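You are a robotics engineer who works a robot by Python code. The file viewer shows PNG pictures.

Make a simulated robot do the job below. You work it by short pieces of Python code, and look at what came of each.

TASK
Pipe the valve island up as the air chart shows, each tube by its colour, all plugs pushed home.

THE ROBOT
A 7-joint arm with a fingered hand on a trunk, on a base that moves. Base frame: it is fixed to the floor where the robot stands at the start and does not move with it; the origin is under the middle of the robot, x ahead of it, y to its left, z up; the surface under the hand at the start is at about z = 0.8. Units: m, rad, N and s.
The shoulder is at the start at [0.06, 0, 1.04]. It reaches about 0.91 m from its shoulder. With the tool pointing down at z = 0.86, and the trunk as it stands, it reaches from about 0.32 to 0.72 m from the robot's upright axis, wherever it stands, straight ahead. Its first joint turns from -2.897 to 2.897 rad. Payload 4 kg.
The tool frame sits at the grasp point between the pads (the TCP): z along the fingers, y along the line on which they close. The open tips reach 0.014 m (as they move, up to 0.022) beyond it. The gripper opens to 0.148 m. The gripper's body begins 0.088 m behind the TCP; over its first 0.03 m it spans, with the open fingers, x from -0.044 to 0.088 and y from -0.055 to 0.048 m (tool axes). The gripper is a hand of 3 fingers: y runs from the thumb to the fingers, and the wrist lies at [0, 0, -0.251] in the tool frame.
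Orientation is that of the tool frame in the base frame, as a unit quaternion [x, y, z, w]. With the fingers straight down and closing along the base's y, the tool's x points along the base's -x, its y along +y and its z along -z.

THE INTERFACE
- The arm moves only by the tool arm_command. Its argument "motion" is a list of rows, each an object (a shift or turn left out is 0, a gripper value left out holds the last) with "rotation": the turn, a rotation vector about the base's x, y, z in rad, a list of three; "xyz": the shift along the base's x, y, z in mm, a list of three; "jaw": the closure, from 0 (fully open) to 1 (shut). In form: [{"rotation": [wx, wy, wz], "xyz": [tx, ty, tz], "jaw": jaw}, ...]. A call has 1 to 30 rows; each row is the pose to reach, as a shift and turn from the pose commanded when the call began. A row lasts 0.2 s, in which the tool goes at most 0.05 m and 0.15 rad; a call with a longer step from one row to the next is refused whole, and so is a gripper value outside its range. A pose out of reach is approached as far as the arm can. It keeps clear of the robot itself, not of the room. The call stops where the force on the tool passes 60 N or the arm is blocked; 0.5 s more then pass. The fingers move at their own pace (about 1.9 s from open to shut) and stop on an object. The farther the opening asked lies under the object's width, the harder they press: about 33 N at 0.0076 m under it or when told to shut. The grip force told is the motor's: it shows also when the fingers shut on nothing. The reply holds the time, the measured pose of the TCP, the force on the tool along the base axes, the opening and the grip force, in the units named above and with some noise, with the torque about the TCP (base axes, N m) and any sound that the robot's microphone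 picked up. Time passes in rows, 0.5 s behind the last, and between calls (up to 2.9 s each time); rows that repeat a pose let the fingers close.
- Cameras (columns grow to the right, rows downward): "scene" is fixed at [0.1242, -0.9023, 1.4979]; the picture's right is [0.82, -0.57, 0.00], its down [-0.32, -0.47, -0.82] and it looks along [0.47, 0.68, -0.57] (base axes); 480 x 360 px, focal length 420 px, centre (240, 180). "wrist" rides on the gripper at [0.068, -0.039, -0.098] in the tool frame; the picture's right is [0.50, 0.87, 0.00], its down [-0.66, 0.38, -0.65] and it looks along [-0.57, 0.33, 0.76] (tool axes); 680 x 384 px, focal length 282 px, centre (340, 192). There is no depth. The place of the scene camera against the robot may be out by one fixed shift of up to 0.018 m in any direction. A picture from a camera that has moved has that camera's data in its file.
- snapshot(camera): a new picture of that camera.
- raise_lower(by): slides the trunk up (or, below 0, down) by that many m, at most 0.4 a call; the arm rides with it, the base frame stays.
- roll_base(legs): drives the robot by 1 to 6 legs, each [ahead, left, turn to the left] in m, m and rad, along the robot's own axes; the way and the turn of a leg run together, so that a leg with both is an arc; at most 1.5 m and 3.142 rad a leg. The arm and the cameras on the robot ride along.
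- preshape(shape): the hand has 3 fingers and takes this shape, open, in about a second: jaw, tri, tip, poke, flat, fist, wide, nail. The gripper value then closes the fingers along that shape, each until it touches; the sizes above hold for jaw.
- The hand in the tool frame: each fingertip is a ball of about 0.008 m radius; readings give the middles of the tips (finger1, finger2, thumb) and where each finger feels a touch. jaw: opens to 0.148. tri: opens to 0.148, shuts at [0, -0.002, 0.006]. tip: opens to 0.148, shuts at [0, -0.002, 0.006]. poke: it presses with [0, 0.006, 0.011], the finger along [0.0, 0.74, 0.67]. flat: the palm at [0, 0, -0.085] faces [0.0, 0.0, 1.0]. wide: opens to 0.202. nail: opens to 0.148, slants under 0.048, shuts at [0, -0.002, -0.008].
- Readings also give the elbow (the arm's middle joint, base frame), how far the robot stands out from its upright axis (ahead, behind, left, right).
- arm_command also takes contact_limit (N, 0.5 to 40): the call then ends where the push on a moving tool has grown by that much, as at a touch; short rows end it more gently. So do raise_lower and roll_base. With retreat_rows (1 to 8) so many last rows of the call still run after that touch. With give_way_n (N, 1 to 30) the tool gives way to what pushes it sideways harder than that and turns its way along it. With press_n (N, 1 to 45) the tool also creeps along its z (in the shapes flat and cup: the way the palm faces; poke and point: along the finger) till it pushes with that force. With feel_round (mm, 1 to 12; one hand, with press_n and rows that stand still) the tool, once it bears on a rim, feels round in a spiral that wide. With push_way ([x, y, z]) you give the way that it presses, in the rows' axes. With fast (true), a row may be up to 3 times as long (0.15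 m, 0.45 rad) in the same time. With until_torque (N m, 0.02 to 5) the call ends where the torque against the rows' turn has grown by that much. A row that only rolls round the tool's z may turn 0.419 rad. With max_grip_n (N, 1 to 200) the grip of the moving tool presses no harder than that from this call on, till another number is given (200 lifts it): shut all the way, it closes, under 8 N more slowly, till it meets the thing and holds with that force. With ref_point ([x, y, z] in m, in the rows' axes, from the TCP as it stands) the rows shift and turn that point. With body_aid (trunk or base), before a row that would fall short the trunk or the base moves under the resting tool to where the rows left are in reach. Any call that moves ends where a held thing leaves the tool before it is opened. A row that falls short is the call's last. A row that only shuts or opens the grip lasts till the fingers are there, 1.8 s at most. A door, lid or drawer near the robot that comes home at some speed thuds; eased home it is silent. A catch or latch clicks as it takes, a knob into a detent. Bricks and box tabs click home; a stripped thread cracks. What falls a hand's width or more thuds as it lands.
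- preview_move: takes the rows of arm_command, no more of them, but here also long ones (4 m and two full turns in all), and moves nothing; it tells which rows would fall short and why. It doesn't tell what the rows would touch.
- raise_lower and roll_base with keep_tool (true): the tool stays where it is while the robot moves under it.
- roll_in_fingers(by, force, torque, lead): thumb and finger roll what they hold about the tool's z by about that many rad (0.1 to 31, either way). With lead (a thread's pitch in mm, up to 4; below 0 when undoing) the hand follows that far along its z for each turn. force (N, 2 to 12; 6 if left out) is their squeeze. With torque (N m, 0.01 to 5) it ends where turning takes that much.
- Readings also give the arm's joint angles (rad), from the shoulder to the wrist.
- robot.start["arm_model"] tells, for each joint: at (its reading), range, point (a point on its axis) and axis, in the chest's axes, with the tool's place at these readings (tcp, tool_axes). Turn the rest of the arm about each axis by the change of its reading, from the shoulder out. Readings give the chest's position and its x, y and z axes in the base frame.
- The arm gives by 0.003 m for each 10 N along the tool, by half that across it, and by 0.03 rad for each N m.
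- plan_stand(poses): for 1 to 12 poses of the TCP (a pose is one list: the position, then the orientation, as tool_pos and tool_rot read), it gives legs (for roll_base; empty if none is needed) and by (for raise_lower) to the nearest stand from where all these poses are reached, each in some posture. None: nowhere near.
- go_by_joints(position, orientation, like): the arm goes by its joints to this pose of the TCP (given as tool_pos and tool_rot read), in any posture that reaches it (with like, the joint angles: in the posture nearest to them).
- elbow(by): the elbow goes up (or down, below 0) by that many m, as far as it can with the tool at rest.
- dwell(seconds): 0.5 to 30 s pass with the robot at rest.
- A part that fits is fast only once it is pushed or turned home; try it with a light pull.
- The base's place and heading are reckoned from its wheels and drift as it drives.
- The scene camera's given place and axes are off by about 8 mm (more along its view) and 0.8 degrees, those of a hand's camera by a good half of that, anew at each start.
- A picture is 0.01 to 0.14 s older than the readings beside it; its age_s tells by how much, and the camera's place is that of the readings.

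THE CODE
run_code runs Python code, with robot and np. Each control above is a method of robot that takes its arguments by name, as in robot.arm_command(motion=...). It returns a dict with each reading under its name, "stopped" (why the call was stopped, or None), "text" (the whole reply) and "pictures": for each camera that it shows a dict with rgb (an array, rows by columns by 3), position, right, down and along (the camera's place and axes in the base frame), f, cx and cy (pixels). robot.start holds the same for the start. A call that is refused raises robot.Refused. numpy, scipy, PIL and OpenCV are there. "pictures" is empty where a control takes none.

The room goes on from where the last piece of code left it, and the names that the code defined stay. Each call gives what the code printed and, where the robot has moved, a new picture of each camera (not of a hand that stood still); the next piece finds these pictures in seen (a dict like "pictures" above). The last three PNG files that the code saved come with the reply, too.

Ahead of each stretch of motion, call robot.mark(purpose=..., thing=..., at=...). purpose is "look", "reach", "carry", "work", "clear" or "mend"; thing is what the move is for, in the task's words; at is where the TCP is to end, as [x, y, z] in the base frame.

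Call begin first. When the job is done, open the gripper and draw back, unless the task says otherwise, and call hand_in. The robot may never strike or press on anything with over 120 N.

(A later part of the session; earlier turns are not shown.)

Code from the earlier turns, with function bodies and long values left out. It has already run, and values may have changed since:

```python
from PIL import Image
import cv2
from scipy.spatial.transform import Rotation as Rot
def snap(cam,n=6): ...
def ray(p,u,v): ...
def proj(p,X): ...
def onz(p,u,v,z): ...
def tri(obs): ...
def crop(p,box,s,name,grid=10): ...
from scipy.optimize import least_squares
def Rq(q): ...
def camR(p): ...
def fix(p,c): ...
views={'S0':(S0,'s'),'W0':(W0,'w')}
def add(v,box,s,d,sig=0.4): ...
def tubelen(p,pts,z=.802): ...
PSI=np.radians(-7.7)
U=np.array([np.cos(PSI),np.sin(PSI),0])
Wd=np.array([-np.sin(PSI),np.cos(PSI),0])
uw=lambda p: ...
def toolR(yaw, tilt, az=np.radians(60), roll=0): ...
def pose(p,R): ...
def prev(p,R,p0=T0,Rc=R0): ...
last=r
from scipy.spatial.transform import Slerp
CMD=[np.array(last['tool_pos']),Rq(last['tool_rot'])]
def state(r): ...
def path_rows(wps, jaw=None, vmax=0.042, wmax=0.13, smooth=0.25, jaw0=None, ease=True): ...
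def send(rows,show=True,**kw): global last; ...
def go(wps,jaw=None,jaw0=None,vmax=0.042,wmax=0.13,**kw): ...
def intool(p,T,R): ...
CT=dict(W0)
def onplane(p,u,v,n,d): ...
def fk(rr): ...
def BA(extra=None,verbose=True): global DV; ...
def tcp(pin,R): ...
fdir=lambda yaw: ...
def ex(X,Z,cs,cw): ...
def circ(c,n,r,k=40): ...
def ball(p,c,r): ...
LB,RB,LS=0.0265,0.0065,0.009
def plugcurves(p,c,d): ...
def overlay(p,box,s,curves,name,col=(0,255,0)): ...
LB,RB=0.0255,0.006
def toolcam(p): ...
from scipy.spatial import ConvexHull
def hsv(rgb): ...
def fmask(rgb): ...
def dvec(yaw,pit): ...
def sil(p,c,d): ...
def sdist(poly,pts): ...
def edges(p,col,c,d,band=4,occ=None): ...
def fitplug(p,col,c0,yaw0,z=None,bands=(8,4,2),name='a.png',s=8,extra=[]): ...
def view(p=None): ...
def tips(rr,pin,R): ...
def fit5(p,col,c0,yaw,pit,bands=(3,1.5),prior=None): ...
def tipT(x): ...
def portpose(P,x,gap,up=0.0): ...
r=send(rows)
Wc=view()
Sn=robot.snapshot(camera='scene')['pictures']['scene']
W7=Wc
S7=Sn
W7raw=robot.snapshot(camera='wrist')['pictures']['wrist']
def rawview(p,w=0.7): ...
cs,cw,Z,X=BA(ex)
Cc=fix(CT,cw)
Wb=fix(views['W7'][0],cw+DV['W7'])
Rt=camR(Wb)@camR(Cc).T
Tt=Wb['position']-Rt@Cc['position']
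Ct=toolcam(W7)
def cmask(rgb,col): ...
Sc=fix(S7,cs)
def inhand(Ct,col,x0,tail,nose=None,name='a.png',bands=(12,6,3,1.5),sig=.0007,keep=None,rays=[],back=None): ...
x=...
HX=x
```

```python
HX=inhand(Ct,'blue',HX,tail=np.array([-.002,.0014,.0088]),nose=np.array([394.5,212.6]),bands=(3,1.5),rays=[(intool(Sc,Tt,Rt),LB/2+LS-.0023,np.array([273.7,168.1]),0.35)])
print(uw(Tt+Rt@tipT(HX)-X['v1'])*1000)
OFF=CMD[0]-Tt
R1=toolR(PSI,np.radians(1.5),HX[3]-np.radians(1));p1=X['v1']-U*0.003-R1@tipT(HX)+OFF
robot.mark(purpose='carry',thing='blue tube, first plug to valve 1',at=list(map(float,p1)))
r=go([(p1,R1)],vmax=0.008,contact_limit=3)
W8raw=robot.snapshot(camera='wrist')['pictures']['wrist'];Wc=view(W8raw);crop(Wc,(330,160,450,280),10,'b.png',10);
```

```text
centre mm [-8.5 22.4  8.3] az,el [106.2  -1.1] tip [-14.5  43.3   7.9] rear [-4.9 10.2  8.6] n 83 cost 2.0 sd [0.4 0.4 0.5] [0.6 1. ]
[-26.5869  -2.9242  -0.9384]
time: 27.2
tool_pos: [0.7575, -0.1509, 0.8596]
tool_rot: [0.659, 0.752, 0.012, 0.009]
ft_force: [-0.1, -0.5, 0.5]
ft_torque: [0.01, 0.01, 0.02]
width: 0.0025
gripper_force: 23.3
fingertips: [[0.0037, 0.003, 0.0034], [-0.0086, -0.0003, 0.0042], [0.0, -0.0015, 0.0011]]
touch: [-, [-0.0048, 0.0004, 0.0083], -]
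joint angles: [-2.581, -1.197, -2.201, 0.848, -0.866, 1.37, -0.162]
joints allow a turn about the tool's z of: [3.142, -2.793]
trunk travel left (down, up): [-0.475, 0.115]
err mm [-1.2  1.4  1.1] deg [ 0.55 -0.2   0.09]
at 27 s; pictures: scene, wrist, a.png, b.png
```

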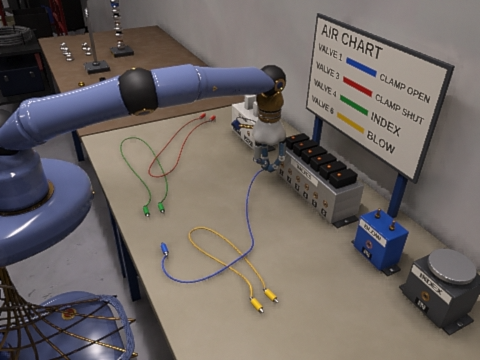

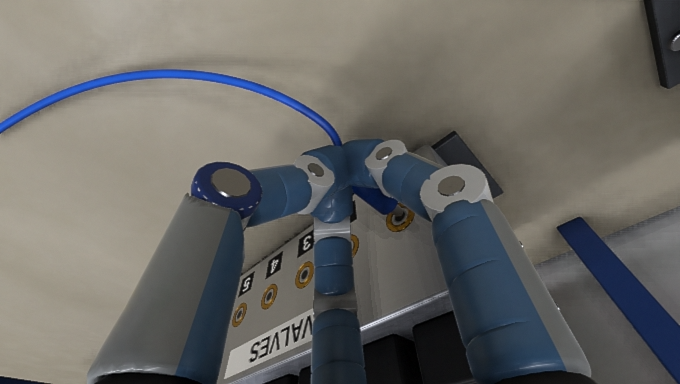

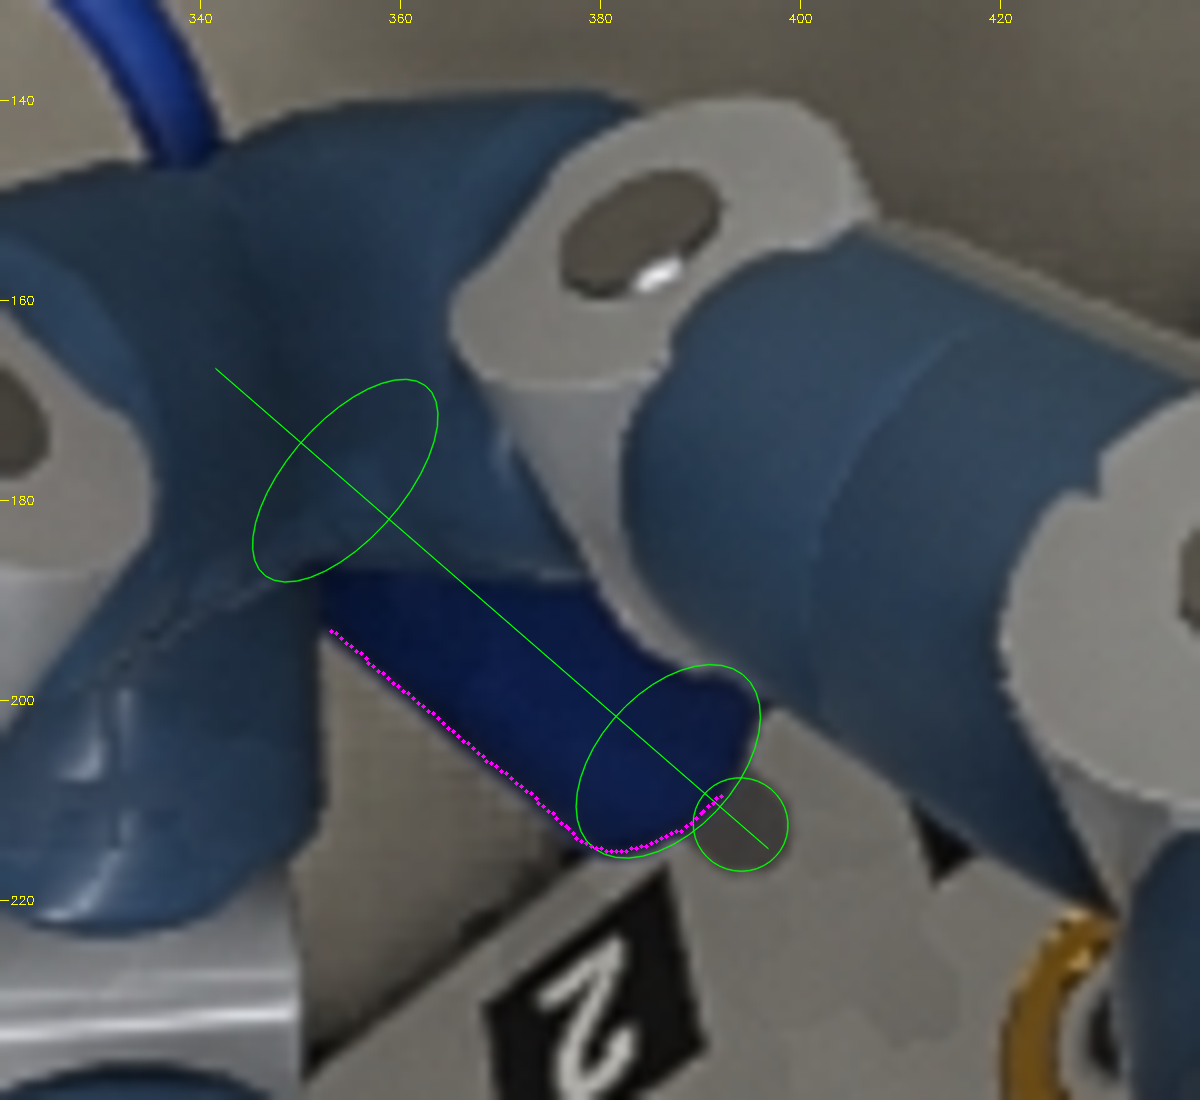

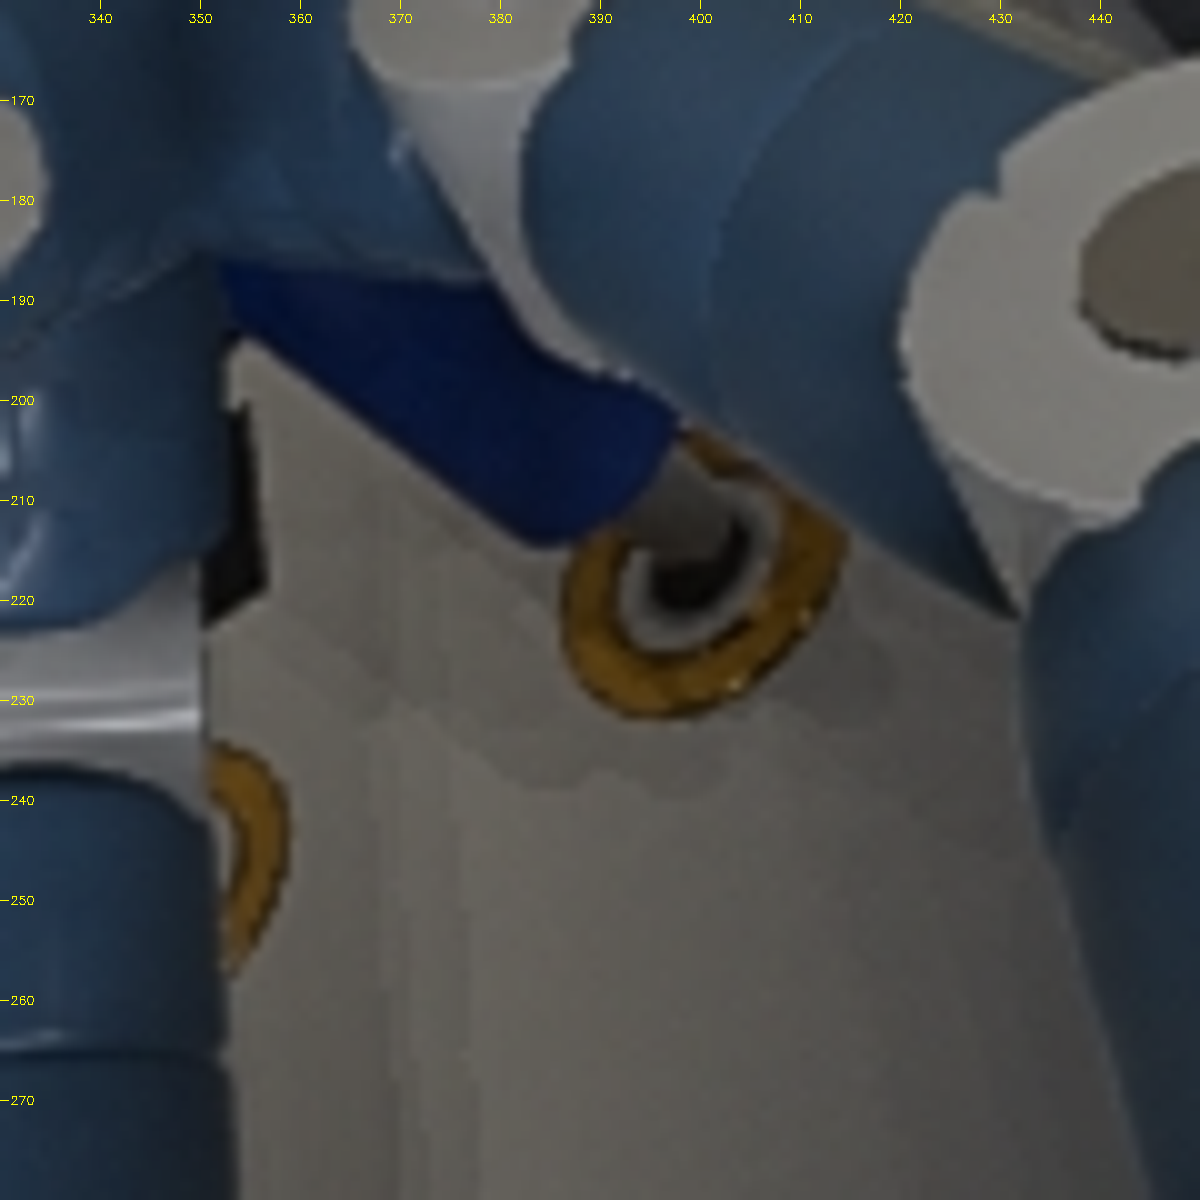

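```python
def ringpts(p):
    big=cv2.resize(p['rgb'],None,fx=4,fy=4,interpolation=cv2.INTER_CUBIC);H=hsv(big)
    m=((H[...,0]>=10)&(H[...,0]<=28)&(H[...,1]>105)).astype(np.uint8)
    m=cv2.morphologyEx(m,cv2.MORPH_CLOSE,np.ones((3,3),np.uint8))
    cs_=[x[:,0] for x in cv2.findContours(m,cv2.RETR_EXTERNAL,cv2.CHAIN_APPROX_NONE)[0] if len(x)>30]
    cn=np.vstack(cs_);oc=((H[...,1]>60)&(H[...,0]>35)&(H[...,0]<135))|((H[...,1]>100)&((H[...,0]<6)|(H[...,0]>170)))
    oc=cv2.dilate(cv2.morphologyEx(oc.astype(np.uint8),cv2.MORPH_OPEN,np.ones((9,9),np.uint8)),np.ones((15,15),np.uint8))
    return (cn[oc[cn[:,1],cn[:,0]]==0]+.5)/4
RR=0.0085
def fitports(Wc,names,bands=(7,4,2,1.2),name='c.png',freeR=False,sp=.004,box=None,shift=None):
    # finds the shift (and small turn) of the camera that lays the rings on the picture
    pts=ringpts(Wc);x=np.r_[np.zeros(6),RR]
    if shift is not None: x[:3]=shift
    def cam(x):
        q=dict(Wc);q['position']=Wc['position']+x[:3];Rr=Rot.from_rotvec(x[3:6]).as_matrix()
        for k in ('right','down','along'): q[k]=Rr@Wc[k]
        return q
    def poly(q,n,R_): a=proj(q,circ(X[n]-U*.0004,U,R_,60));return a[ConvexHull(a).vertices]
    for b in bands:
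        sel={n:pts[(lambda s:(s<b*1.5)&(s>-min(b,2.2)))(sdist(poly(cam(x),n,x[6]),pts))][::2] for n in names}
        def f(x):
            q=cam(x);out=[]
            for n in names:
                if len(sel[n])>5:
                    s=sdist(poly(q,n,x[6]),sel[n]);s=np.sign(s)*np.sqrt(np.log1p((s/(b/3))**2))*(b/3);out.append(s/0.3/np.sqrt(max(1,len(s)/10)))
            return np.concatenate(out+[x[:3]/sp,x[3:6]/.004,[(x[6]-RR)/(.001 if freeR else 1e-5)]])
        s=least_squares(f,x,x_scale=1e-3);x=s.x
    q=cam(x);sd=np.sqrt(np.diag(np.linalg.pinv(s.jac.T@s.jac)))
    c=proj(q,np.array([X[n] for n in names]));
    if box is None: box=(int(max(0,c[:,0].min()-25)),int(max(0,c[:,1].min()-25)),int(min(680,c[:,0].max()+25)),int(min(384,c[:,1].max()+25)))
    sc=max(2,min(10,1200//max(box[2]-box[0],box[3]-box[1])))
    overlay(q,box,sc,[circ(X[n]-U*.0004,U,x[6]) for n in names]+[circ(X[n],U,.0027) for n in names],name);a=np.array(Image.open(name))
    for n in names:
        for t_ in sel[n]: cv2.circle(a,tuple(((t_-box[:2])*sc).astype(int)),1,(255,0,255),-1)
    Image.fromarray(a).save(name)
    Rt=camR(q)@camR(Cc).T;Tt=q['position']-Rt@Cc['position']
    print('cam shift uwz',np.round(uw(x[:3])*1000,1),'turn',np.round(np.degrees(x[3:6]),2),'R',round(x[6]*1000,2),'sd',np.round(sd[:3]*1000,1),'n',{n:len(v) for n,v in sel.items()},'cost',round(s.cost,1))
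    return q,Tt,Rt
q,Tt,Rt=fitports(Wc,['v1','v2','v4','v5','v6'],freeR=True)
Ct=toolcam(Wc)
HX=inhand(Ct,'blue',HX,tail=np.array([-.002,.0014,.0088]),nose=np.array([397.7,211.2]),back=.0222)
print('tip - v1',uw(Tt+Rt@tipT(HX)-X['v1'])*1000,'dir',uw(Rt@dvec(*HX[3:])))
```

```text
cam shift uwz [-2.  -0.2 -0.4] turn [-0.28 -0.01 -0.01] R 9.3 sd [0.7 0.2 0.7] n {'v1': 88, 'v2': 52, 'v4': 118, 'v5': 108, 'v6': 0} cost 7.8
centre mm [-7.4 22.9  8.1] az,el [103.2  -1.3] tip [-12.4  44.1   7.6] rear [-4.5 10.5  8.4] n 86 cost 1.4 sd [0.6 0.6 0.7] [0.8 1.3]
tip - v1 [-3.0627  2.1259  0.7609] dir [0.9981 0.0347 0.0519]
at 27 s; pictures: c.png, a.png
```

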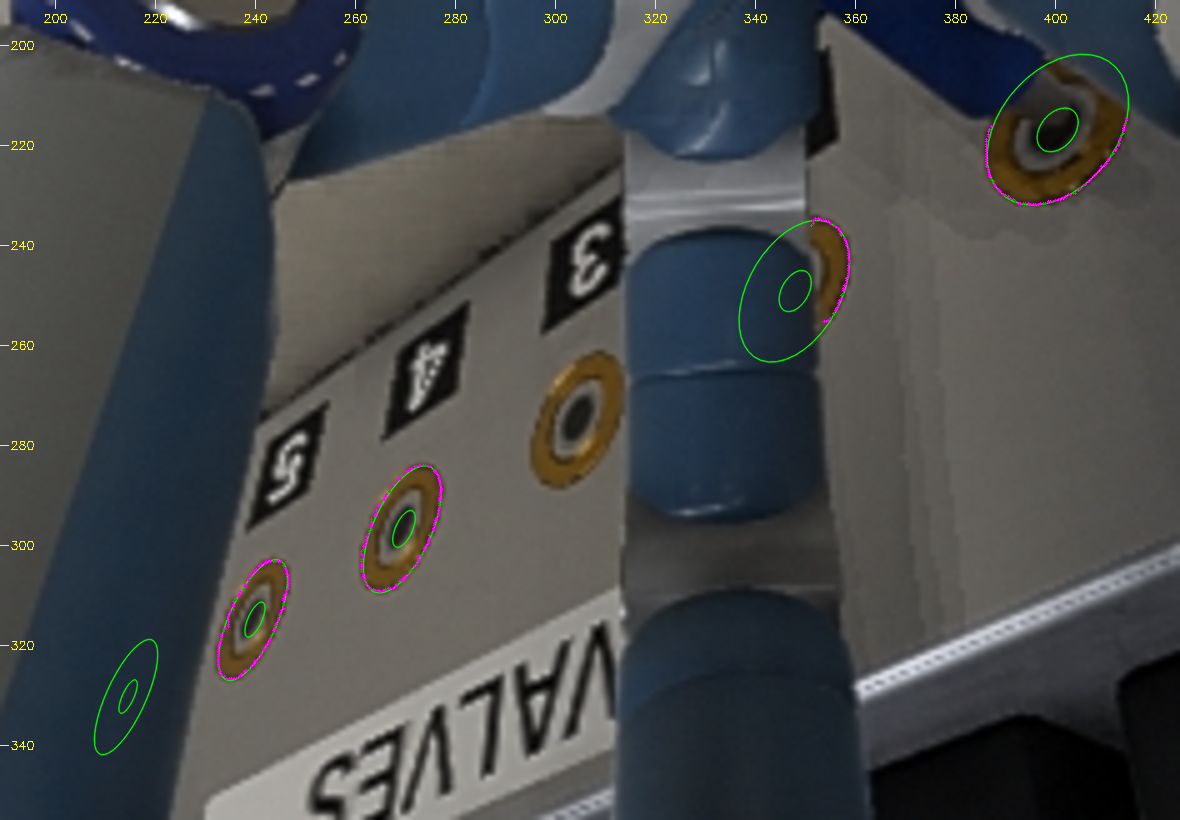

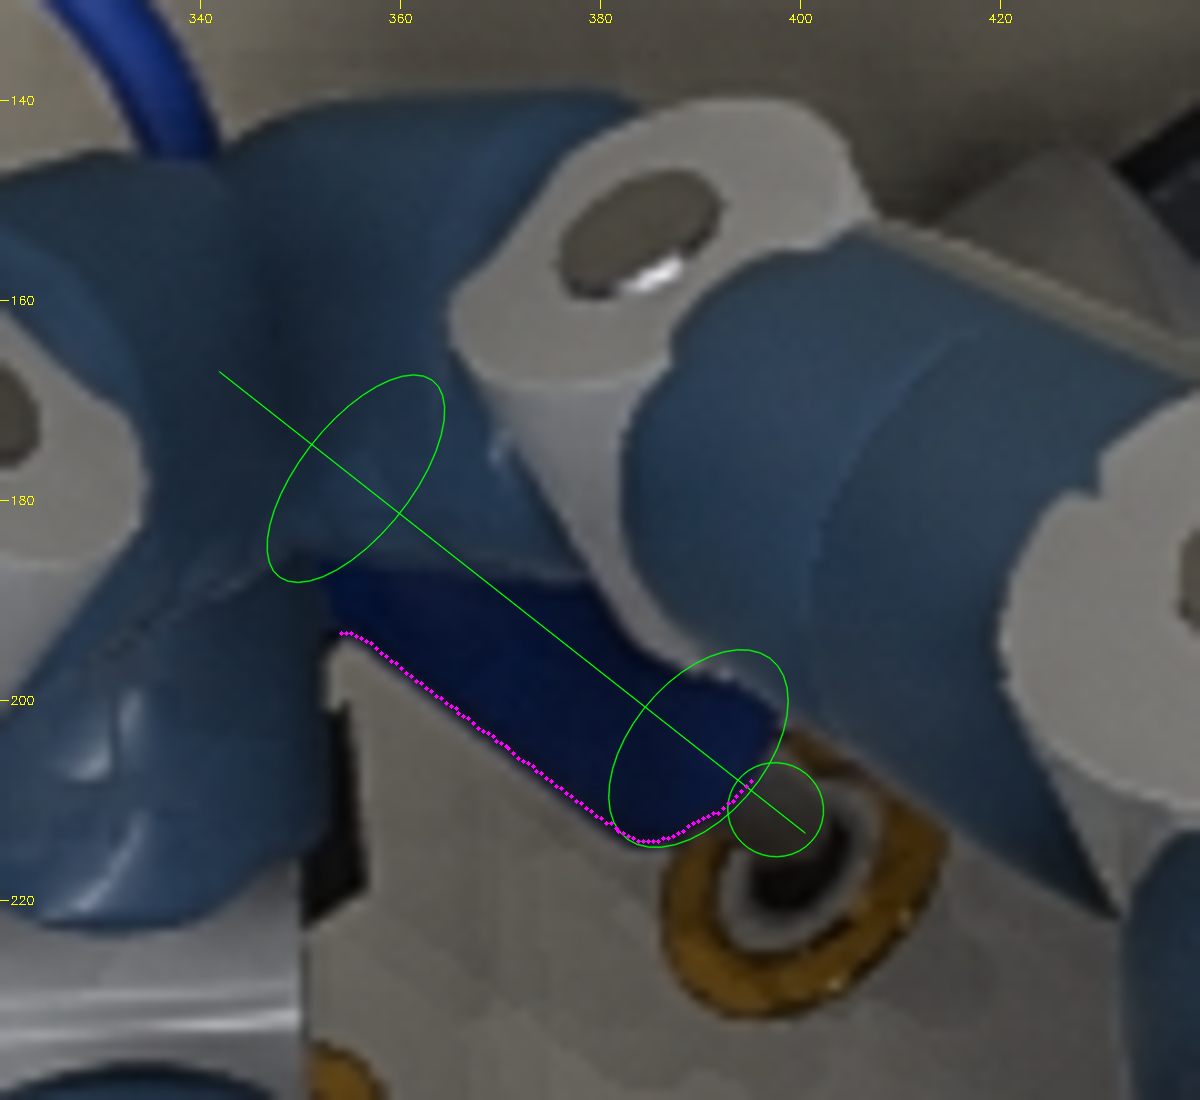

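```python
RR=0.0093
side=-1.8*Wd+[0,0,-0.3]
robot.mark(purpose='work',thing='blue plug into valve 1',at=list(map(float,CMD[0]+side/1000+.013*U)))
P0=np.array(last['tool_pos'])
r=send([{'xyz':list(side+U*a)} for a in (0.5,2,4,6,8,10,12,14,16)],contact_limit=12)
print('moved',uw(np.array(r['tool_pos'])-P0)*1000,'F',uw(np.array(r['ft_force'])))
Wc=view();crop(Wc,(300,140,450,280),8,'b.png',10);
Sn=robot.snapshot(camera='scene')['pictures']['scene'];crop(Sn,(250,140,310,190),16,'a.png');
```

```text
time: 29.6
tool_pos: [0.7672, -0.1545, 0.8579]
tool_rot: [0.66, 0.751, 0.006, 0.006]
ft_force: [-3.1, 0.3, 0.8]
ft_torque: [0.02, 0.06, 0.04]
width: 0.0023
gripper_force: 32.6
fingertips: [[0.0037, 0.003, 0.0034], [-0.0075, -0.0016, 0.0043], [-0.0006, -0.0004, 0.0017]]
joint angles: [-2.639, -1.248, -2.204, 0.705, -0.873, 1.431, -0.211]
joints allow a turn about the tool's z of: [3.316, -2.793]
trunk travel left (down, up): [-0.474, 0.116]
stopped in row 9: the force on the tool changed by as much as was asked; the commanded pose now lies on the row's line, as far along as the tool got
err mm [0. 0. 0.] deg [0. 0. 0.]
moved [10.0949 -2.2679 -1.7   ] F [-3.1122 -0.1181  0.8   ]
at 30 s; pictures: scene, wrist, b.png, a.png
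```

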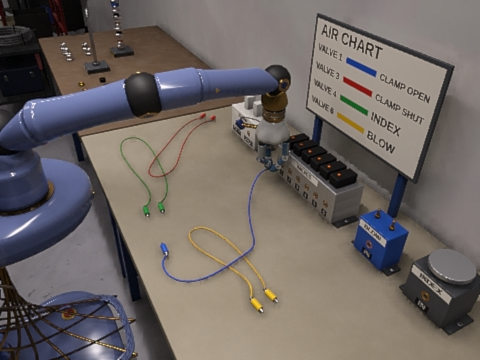

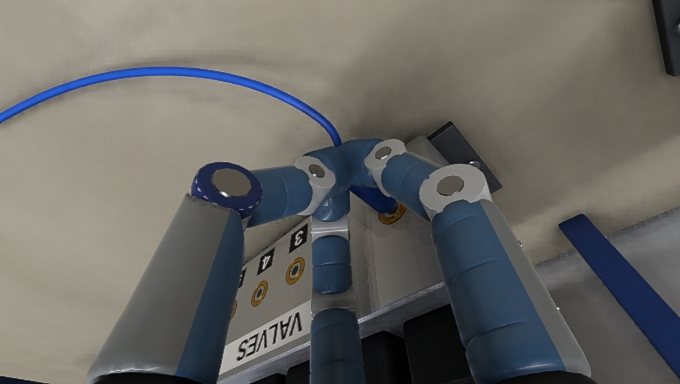

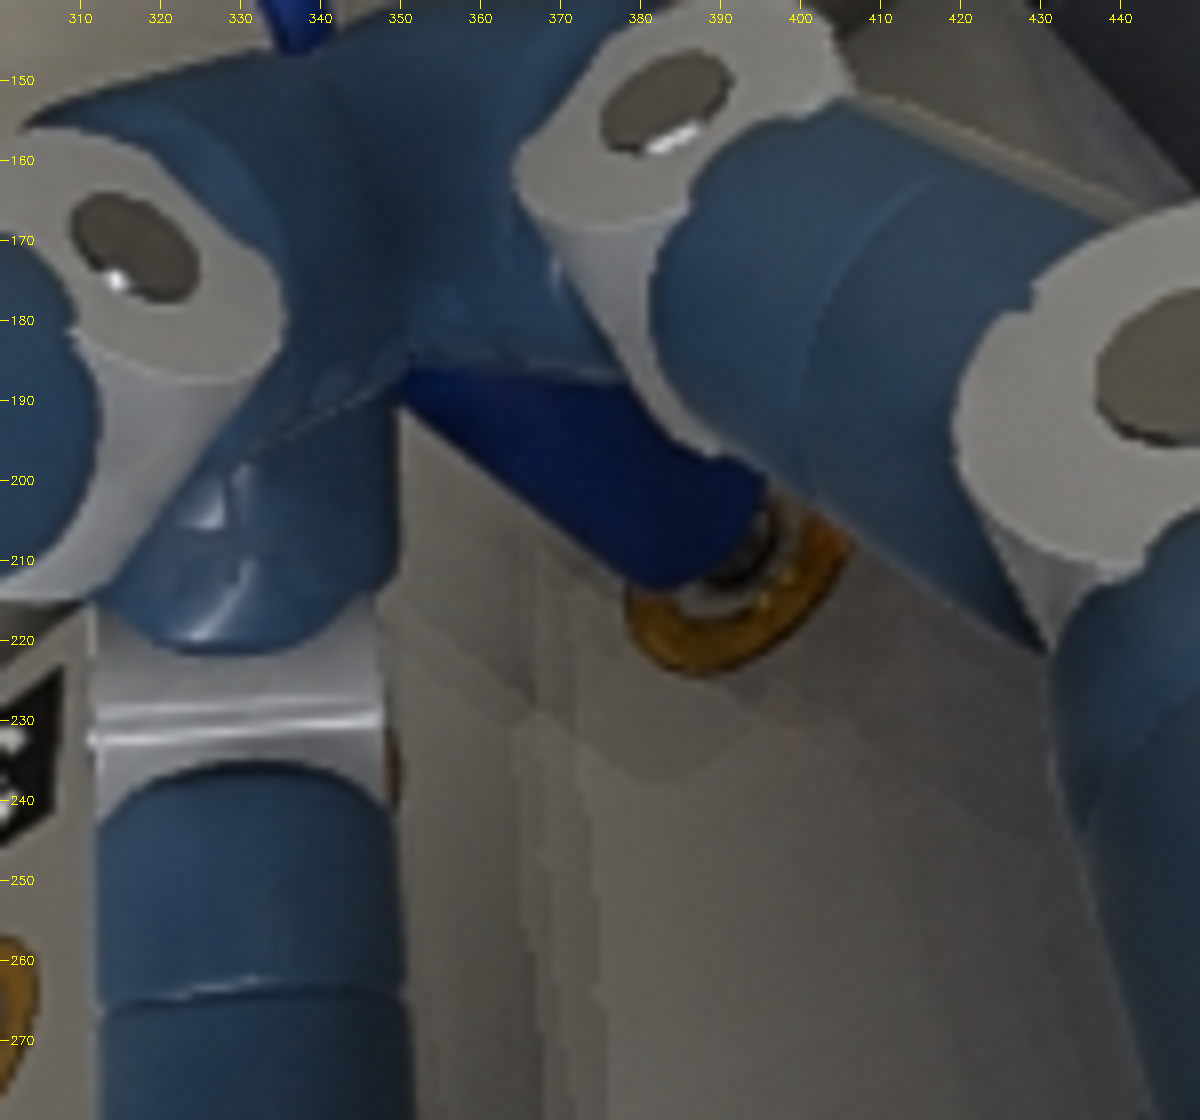

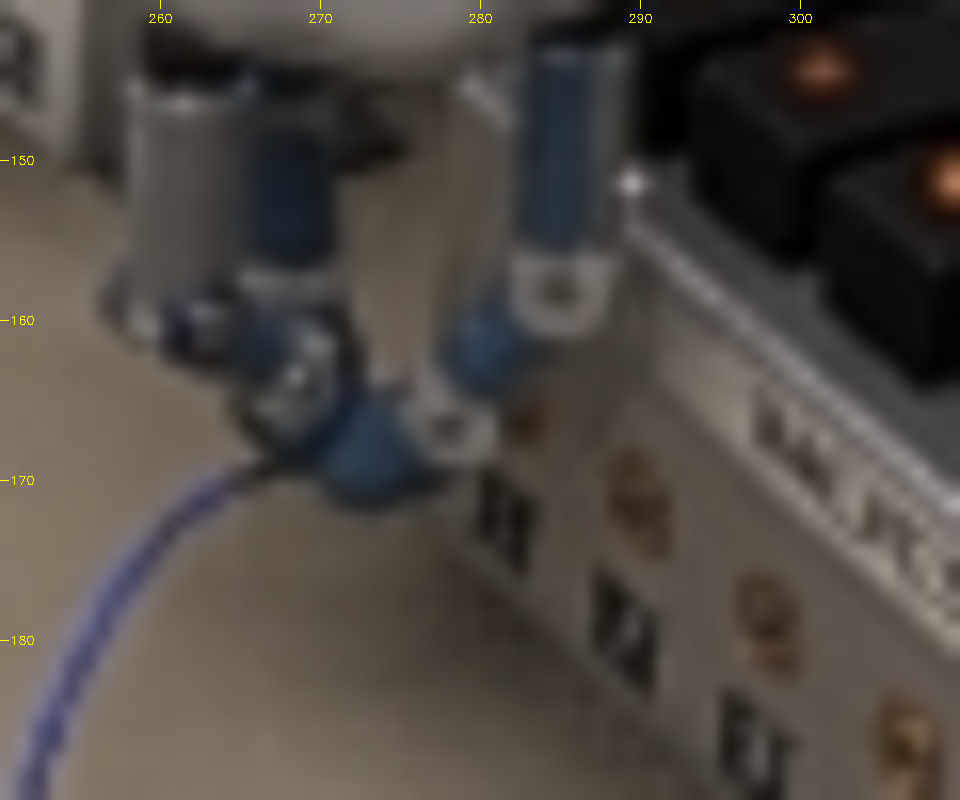

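```python
q,Tt,Rt=fitports(Wc,['v1','v3','v4'])
Ct=toolcam(Wc)
HX=inhand(Ct,'blue',HX,tail=np.array([-.002,.0004,.0088]),rays=[])
print('tip - v1',uw(Tt+Rt@tipT(HX)-X['v1'])*1000,'dir',uw(Rt@dvec(*HX[3:])))
def depth(q,col,n,g0=0.002,name='b.png',free=True):
    # the plug on the port's axis: gap between its shoulder and the face, and its slant
    x=np.array([g0,0,0.])
    def cd(x): d=dvec(PSI+x[1],x[2]);return X[n]-d*(x[0]+LB/2),d
    for b in (6,3,1.5):
        pts=edges(q,col,*cd(x),b);c,d=cd(x)
        def f(x):
            s=sdist(sil(q,*cd(x)),pts);s=np.sign(s)*np.sqrt(np.log1p((s/(b/3))**2))*(b/3)
            return np.r_[s/0.3/np.sqrt(max(1,len(s)/12)),x[1:]/.03]
        x=least_squares(f,x,x_scale=[1e-3,.05,.05]).x
    u=proj(q,X[n]).astype(int);box=(max(0,u[0]-70),max(0,u[1]-55),min(680,u[0]+45),min(384,u[1]+45))
    overlay(q,box,10,plugcurves(q,*cd(x))[:2]+[circ(X[n],U,RR)],name);a=np.array(Image.open(name))
    for t_ in pts: cv2.circle(a,tuple(((t_-box[:2])*10).astype(int)),1,(255,0,255),-1)
    Image.fromarray(a).save(name)
    print(n,'gap mm',round(x[0]*1000,1),'slant',np.round(np.degrees(x[1:]),1),'n',len(pts));return x
depth(q,'blue','v1');
```

```text
cam shift uwz [-0.5 -0.5 -1.6] turn [-0.07 -0.06  0.05] R 9.3 sd [0.7 0.3 0.7] n {'v1': 71, 'v3': 129, 'v4': 118} cost 4.0
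centre mm [-11.2  25.8  12.5] az,el [109.6   8.1] tip [-18.4  46.1  15.6] rear [-7.  13.9 10.7] n 88 cost 1.4 sd [2.7 3.  3.2] [3.2 5.5]
tip - v1 [10.5201 -5.1832 -9.201 ] dir [ 0.9895 -0.0761 -0.123 ]
v1 gap mm 5.2 slant [-0.6  0.1] n 102
at 30 s; pictures: c.png, a.png, b.png
```

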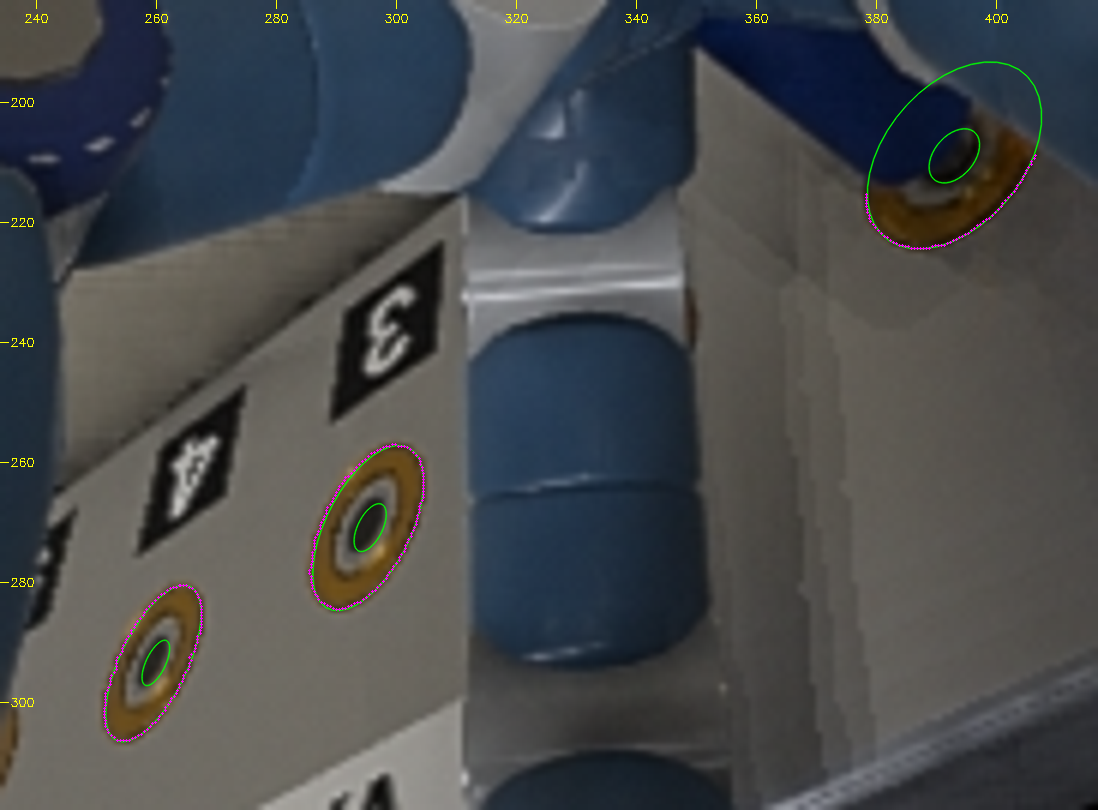

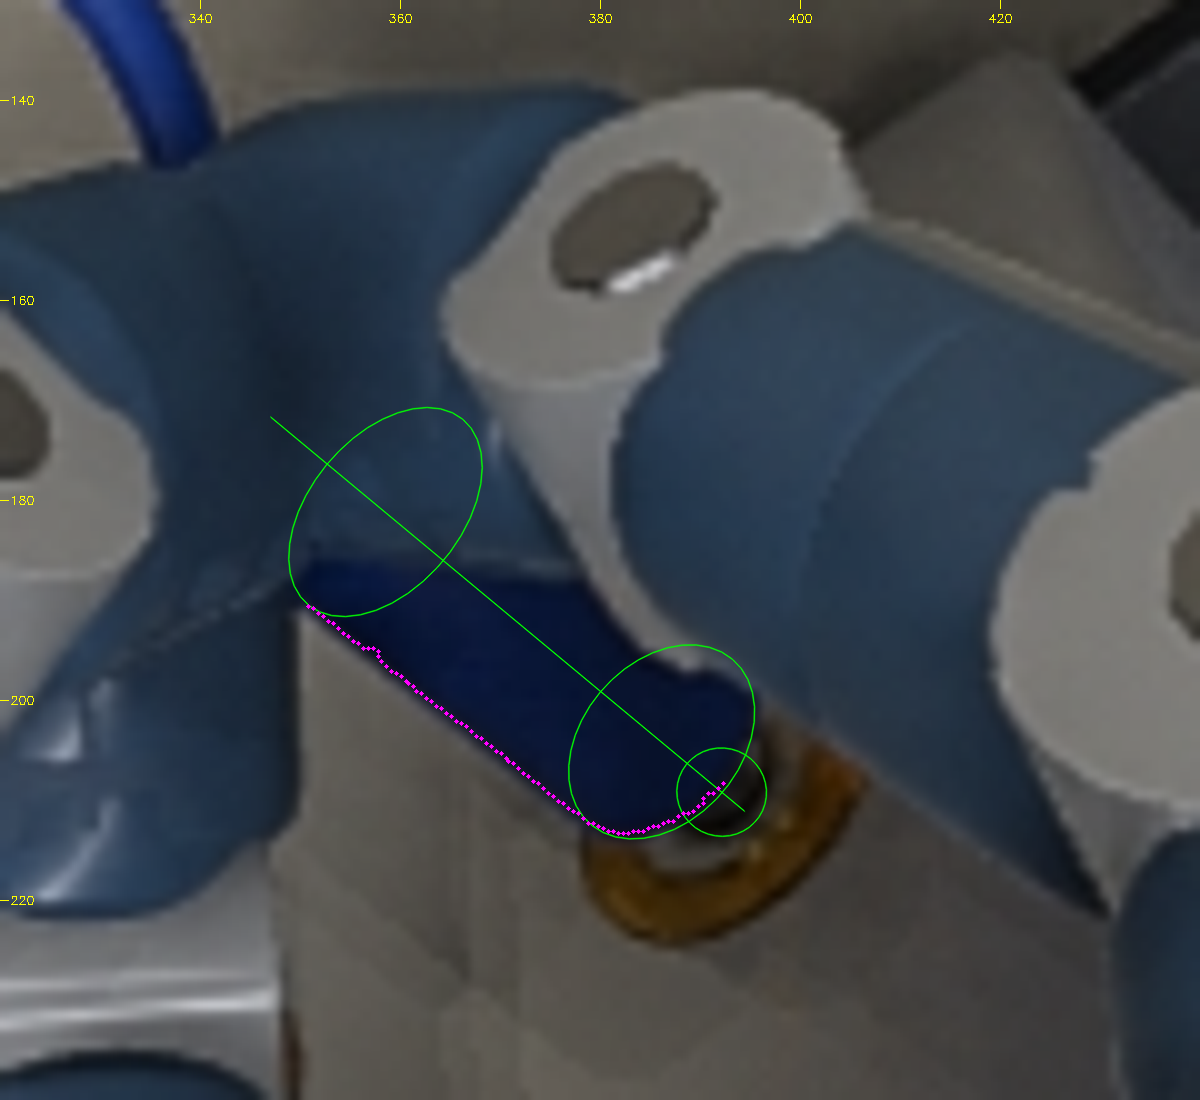

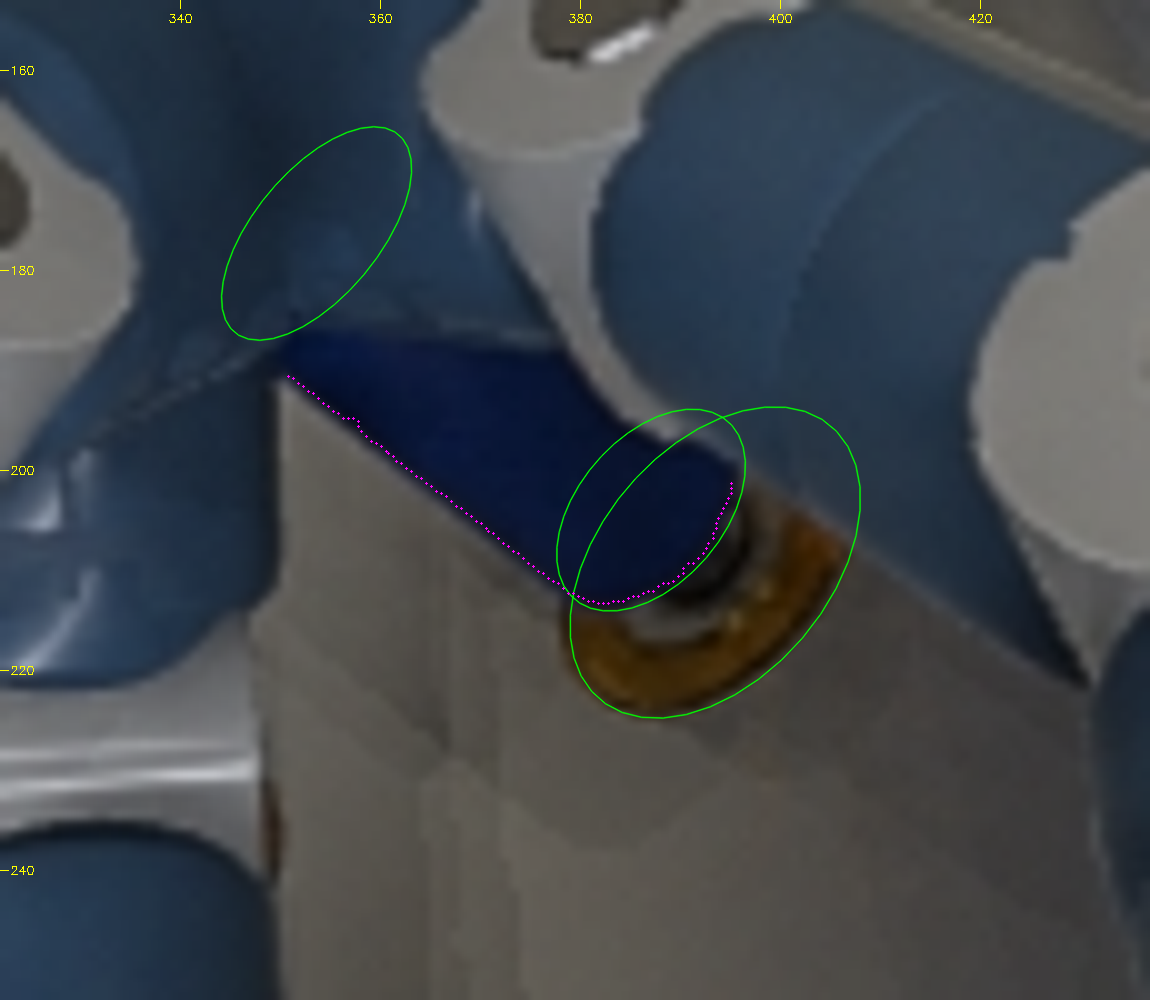

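```python
P0=np.array(last['tool_pos'])
r=send([{'xyz':list(U*a)} for a in (2,4,6,8,10,12,14)],contact_limit=22)
print('moved',uw(np.array(r['tool_pos'])-P0)*1000,'F',uw(np.array(r['ft_force'])))
Wc=view();q,Tt,Rt=fitports(Wc,['v1','v3','v4']);depth(q,'blue','v1');
```

```text
time: 31.6
tool_pos: [0.7731, -0.1562, 0.8602]
tool_rot: [0.664, 0.748, 0.01, 0.009]
ft_force: [-10.2, 0.7, 2.4]
ft_torque: [0.05, -0.06, -0.13]
width: 0.0
gripper_force: 15.6
fingertips: [[0.0062, -0.0011, 0.0049], [-0.0086, -0.004, 0.0054], [-0.0005, -0.0067, 0.0046]]
touch: [-, [-0.0383, 0.0244, -0.0392], -]
joint angles: [-2.665, -1.267, -2.204, 0.642, -0.88, 1.445, -0.222]
joints allow a turn about the tool's z of: [3.316, -2.793]
trunk travel left (down, up): [-0.474, 0.116]
stopped in row 7: the force on the tool changed by as much as was asked; the commanded pose now lies on the row's line, as far along as the tool got
err mm [0. 0. 0.] deg [0. 0. 0.]
moved [ 6.0746 -0.8942  2.3   ] F [-10.2018  -0.673    2.4   ]
cam shift uwz [-0.3  0.2 -1.8] turn [-0.23 -0.09  0.16] R 9.3 sd [0.7 0.3 0.7] n {'v1': 69, 'v3': 128, 'v4': 116} cost 6.1
v1 gap mm 5.7 slant [-1.2  0.8] n 90
at 32 s; pictures: scene, wrist, c.png, b.png
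```

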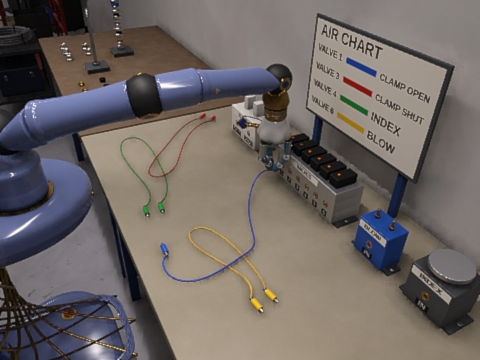

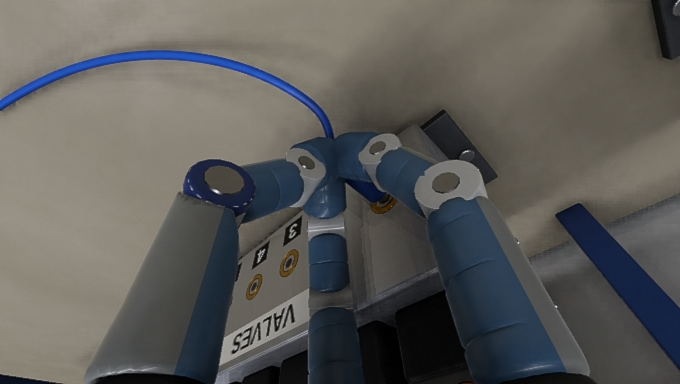

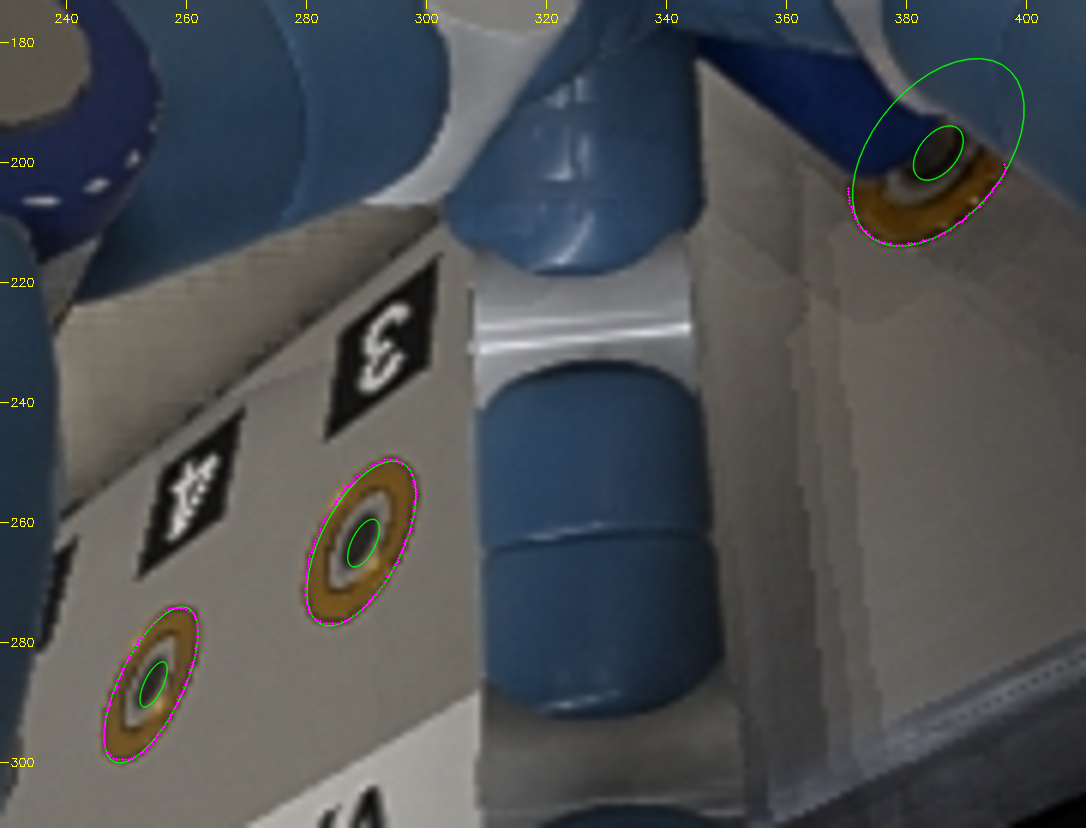

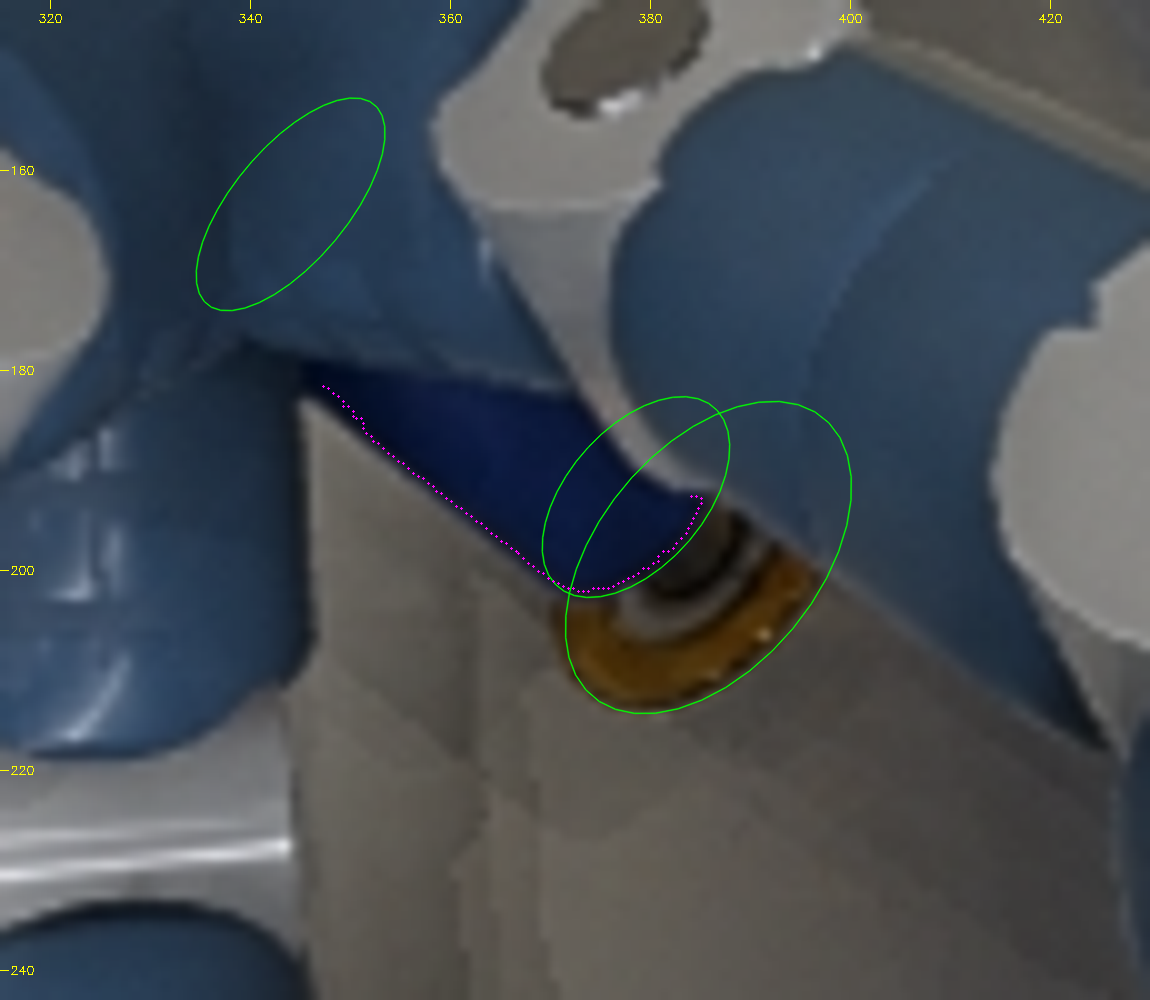

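```python
OFF=CMD[0]-Tt;print('OFF',OFF)
shoulder=X['v1']-U*(0.0055+LB)
print('shoulder in tool',Rt.T@(shoulder-Tt)*1000)
M=np.array([-.0012,.0012,.0045])
R2=toolR(PSI,np.radians(50),np.radians(97))
Mw=shoulder-U*0.006+[0,0,.0025]+OFF
print('M now',uw(CMD[0]+CMD[1]@M-Mw)*1000)
Rm=Slerp([0,1],Rot.from_matrix([CMD[1],R2]))
wps=[(Mw-Rm(s).as_matrix()@M+[0,0,.0015*(1-s)],Rm(s).as_matrix()) for s in (.12,.5,1)]
robot.mark(purpose='work',thing='blue plug into valve 1',at=list(map(float,wps[-1][0])))
rows=path_rows(wps,wmax=0.12);print(robot.preview_move(motion=rows)['text'])
r=send(rows)
Wc=view();crop(Wc,(280,90,480,260),6,'b.png',20);
Sn=robot.snapshot(camera='scene')['pictures']['scene'];crop(Sn,(230,130,310,195),14,'a.png');
```

```text
OFF [-0.     -0.      0.0015]
shoulder in tool [-0.592   1.3208  7.864 ]
M now [ 5.9311 -0.6161  0.8556]
every row is in reach
fingertips at the last pose, as now bent (base frame): [[0.77, -0.148, 0.85], [0.767, -0.163, 0.85], [0.766, -0.154, 0.846]]
time: 33.8
tool_pos: [0.7626, -0.1528, 0.8551]
tool_rot: [0.644, 0.642, 0.251, 0.331]
ft_force: [-13.7, -0.6, 1.9]
ft_torque: [0.01, 0.15, -0.05]
width: 0.0009
gripper_force: 5.2
fingertips: [[0.004, 0.0031, 0.0056], [-0.0092, -0.0004, 0.0061], [-0.0005, -0.0067, 0.0046]]
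touch: [-, -, [-0.002, -0.0066, 0.0115]]
joint angles: [-2.112, -1.035, -2.138, 1.84, -2.288, 0.405, 1.368]
joints allow a turn about the tool's z of: [2.094, -5.061]
trunk travel left (down, up): [-0.474, 0.116]
err mm [-2.   1.4 -1.6] deg [-0.43  0.96  0.26]
at 34 s; pictures: scene, wrist, b.png, a.png
```

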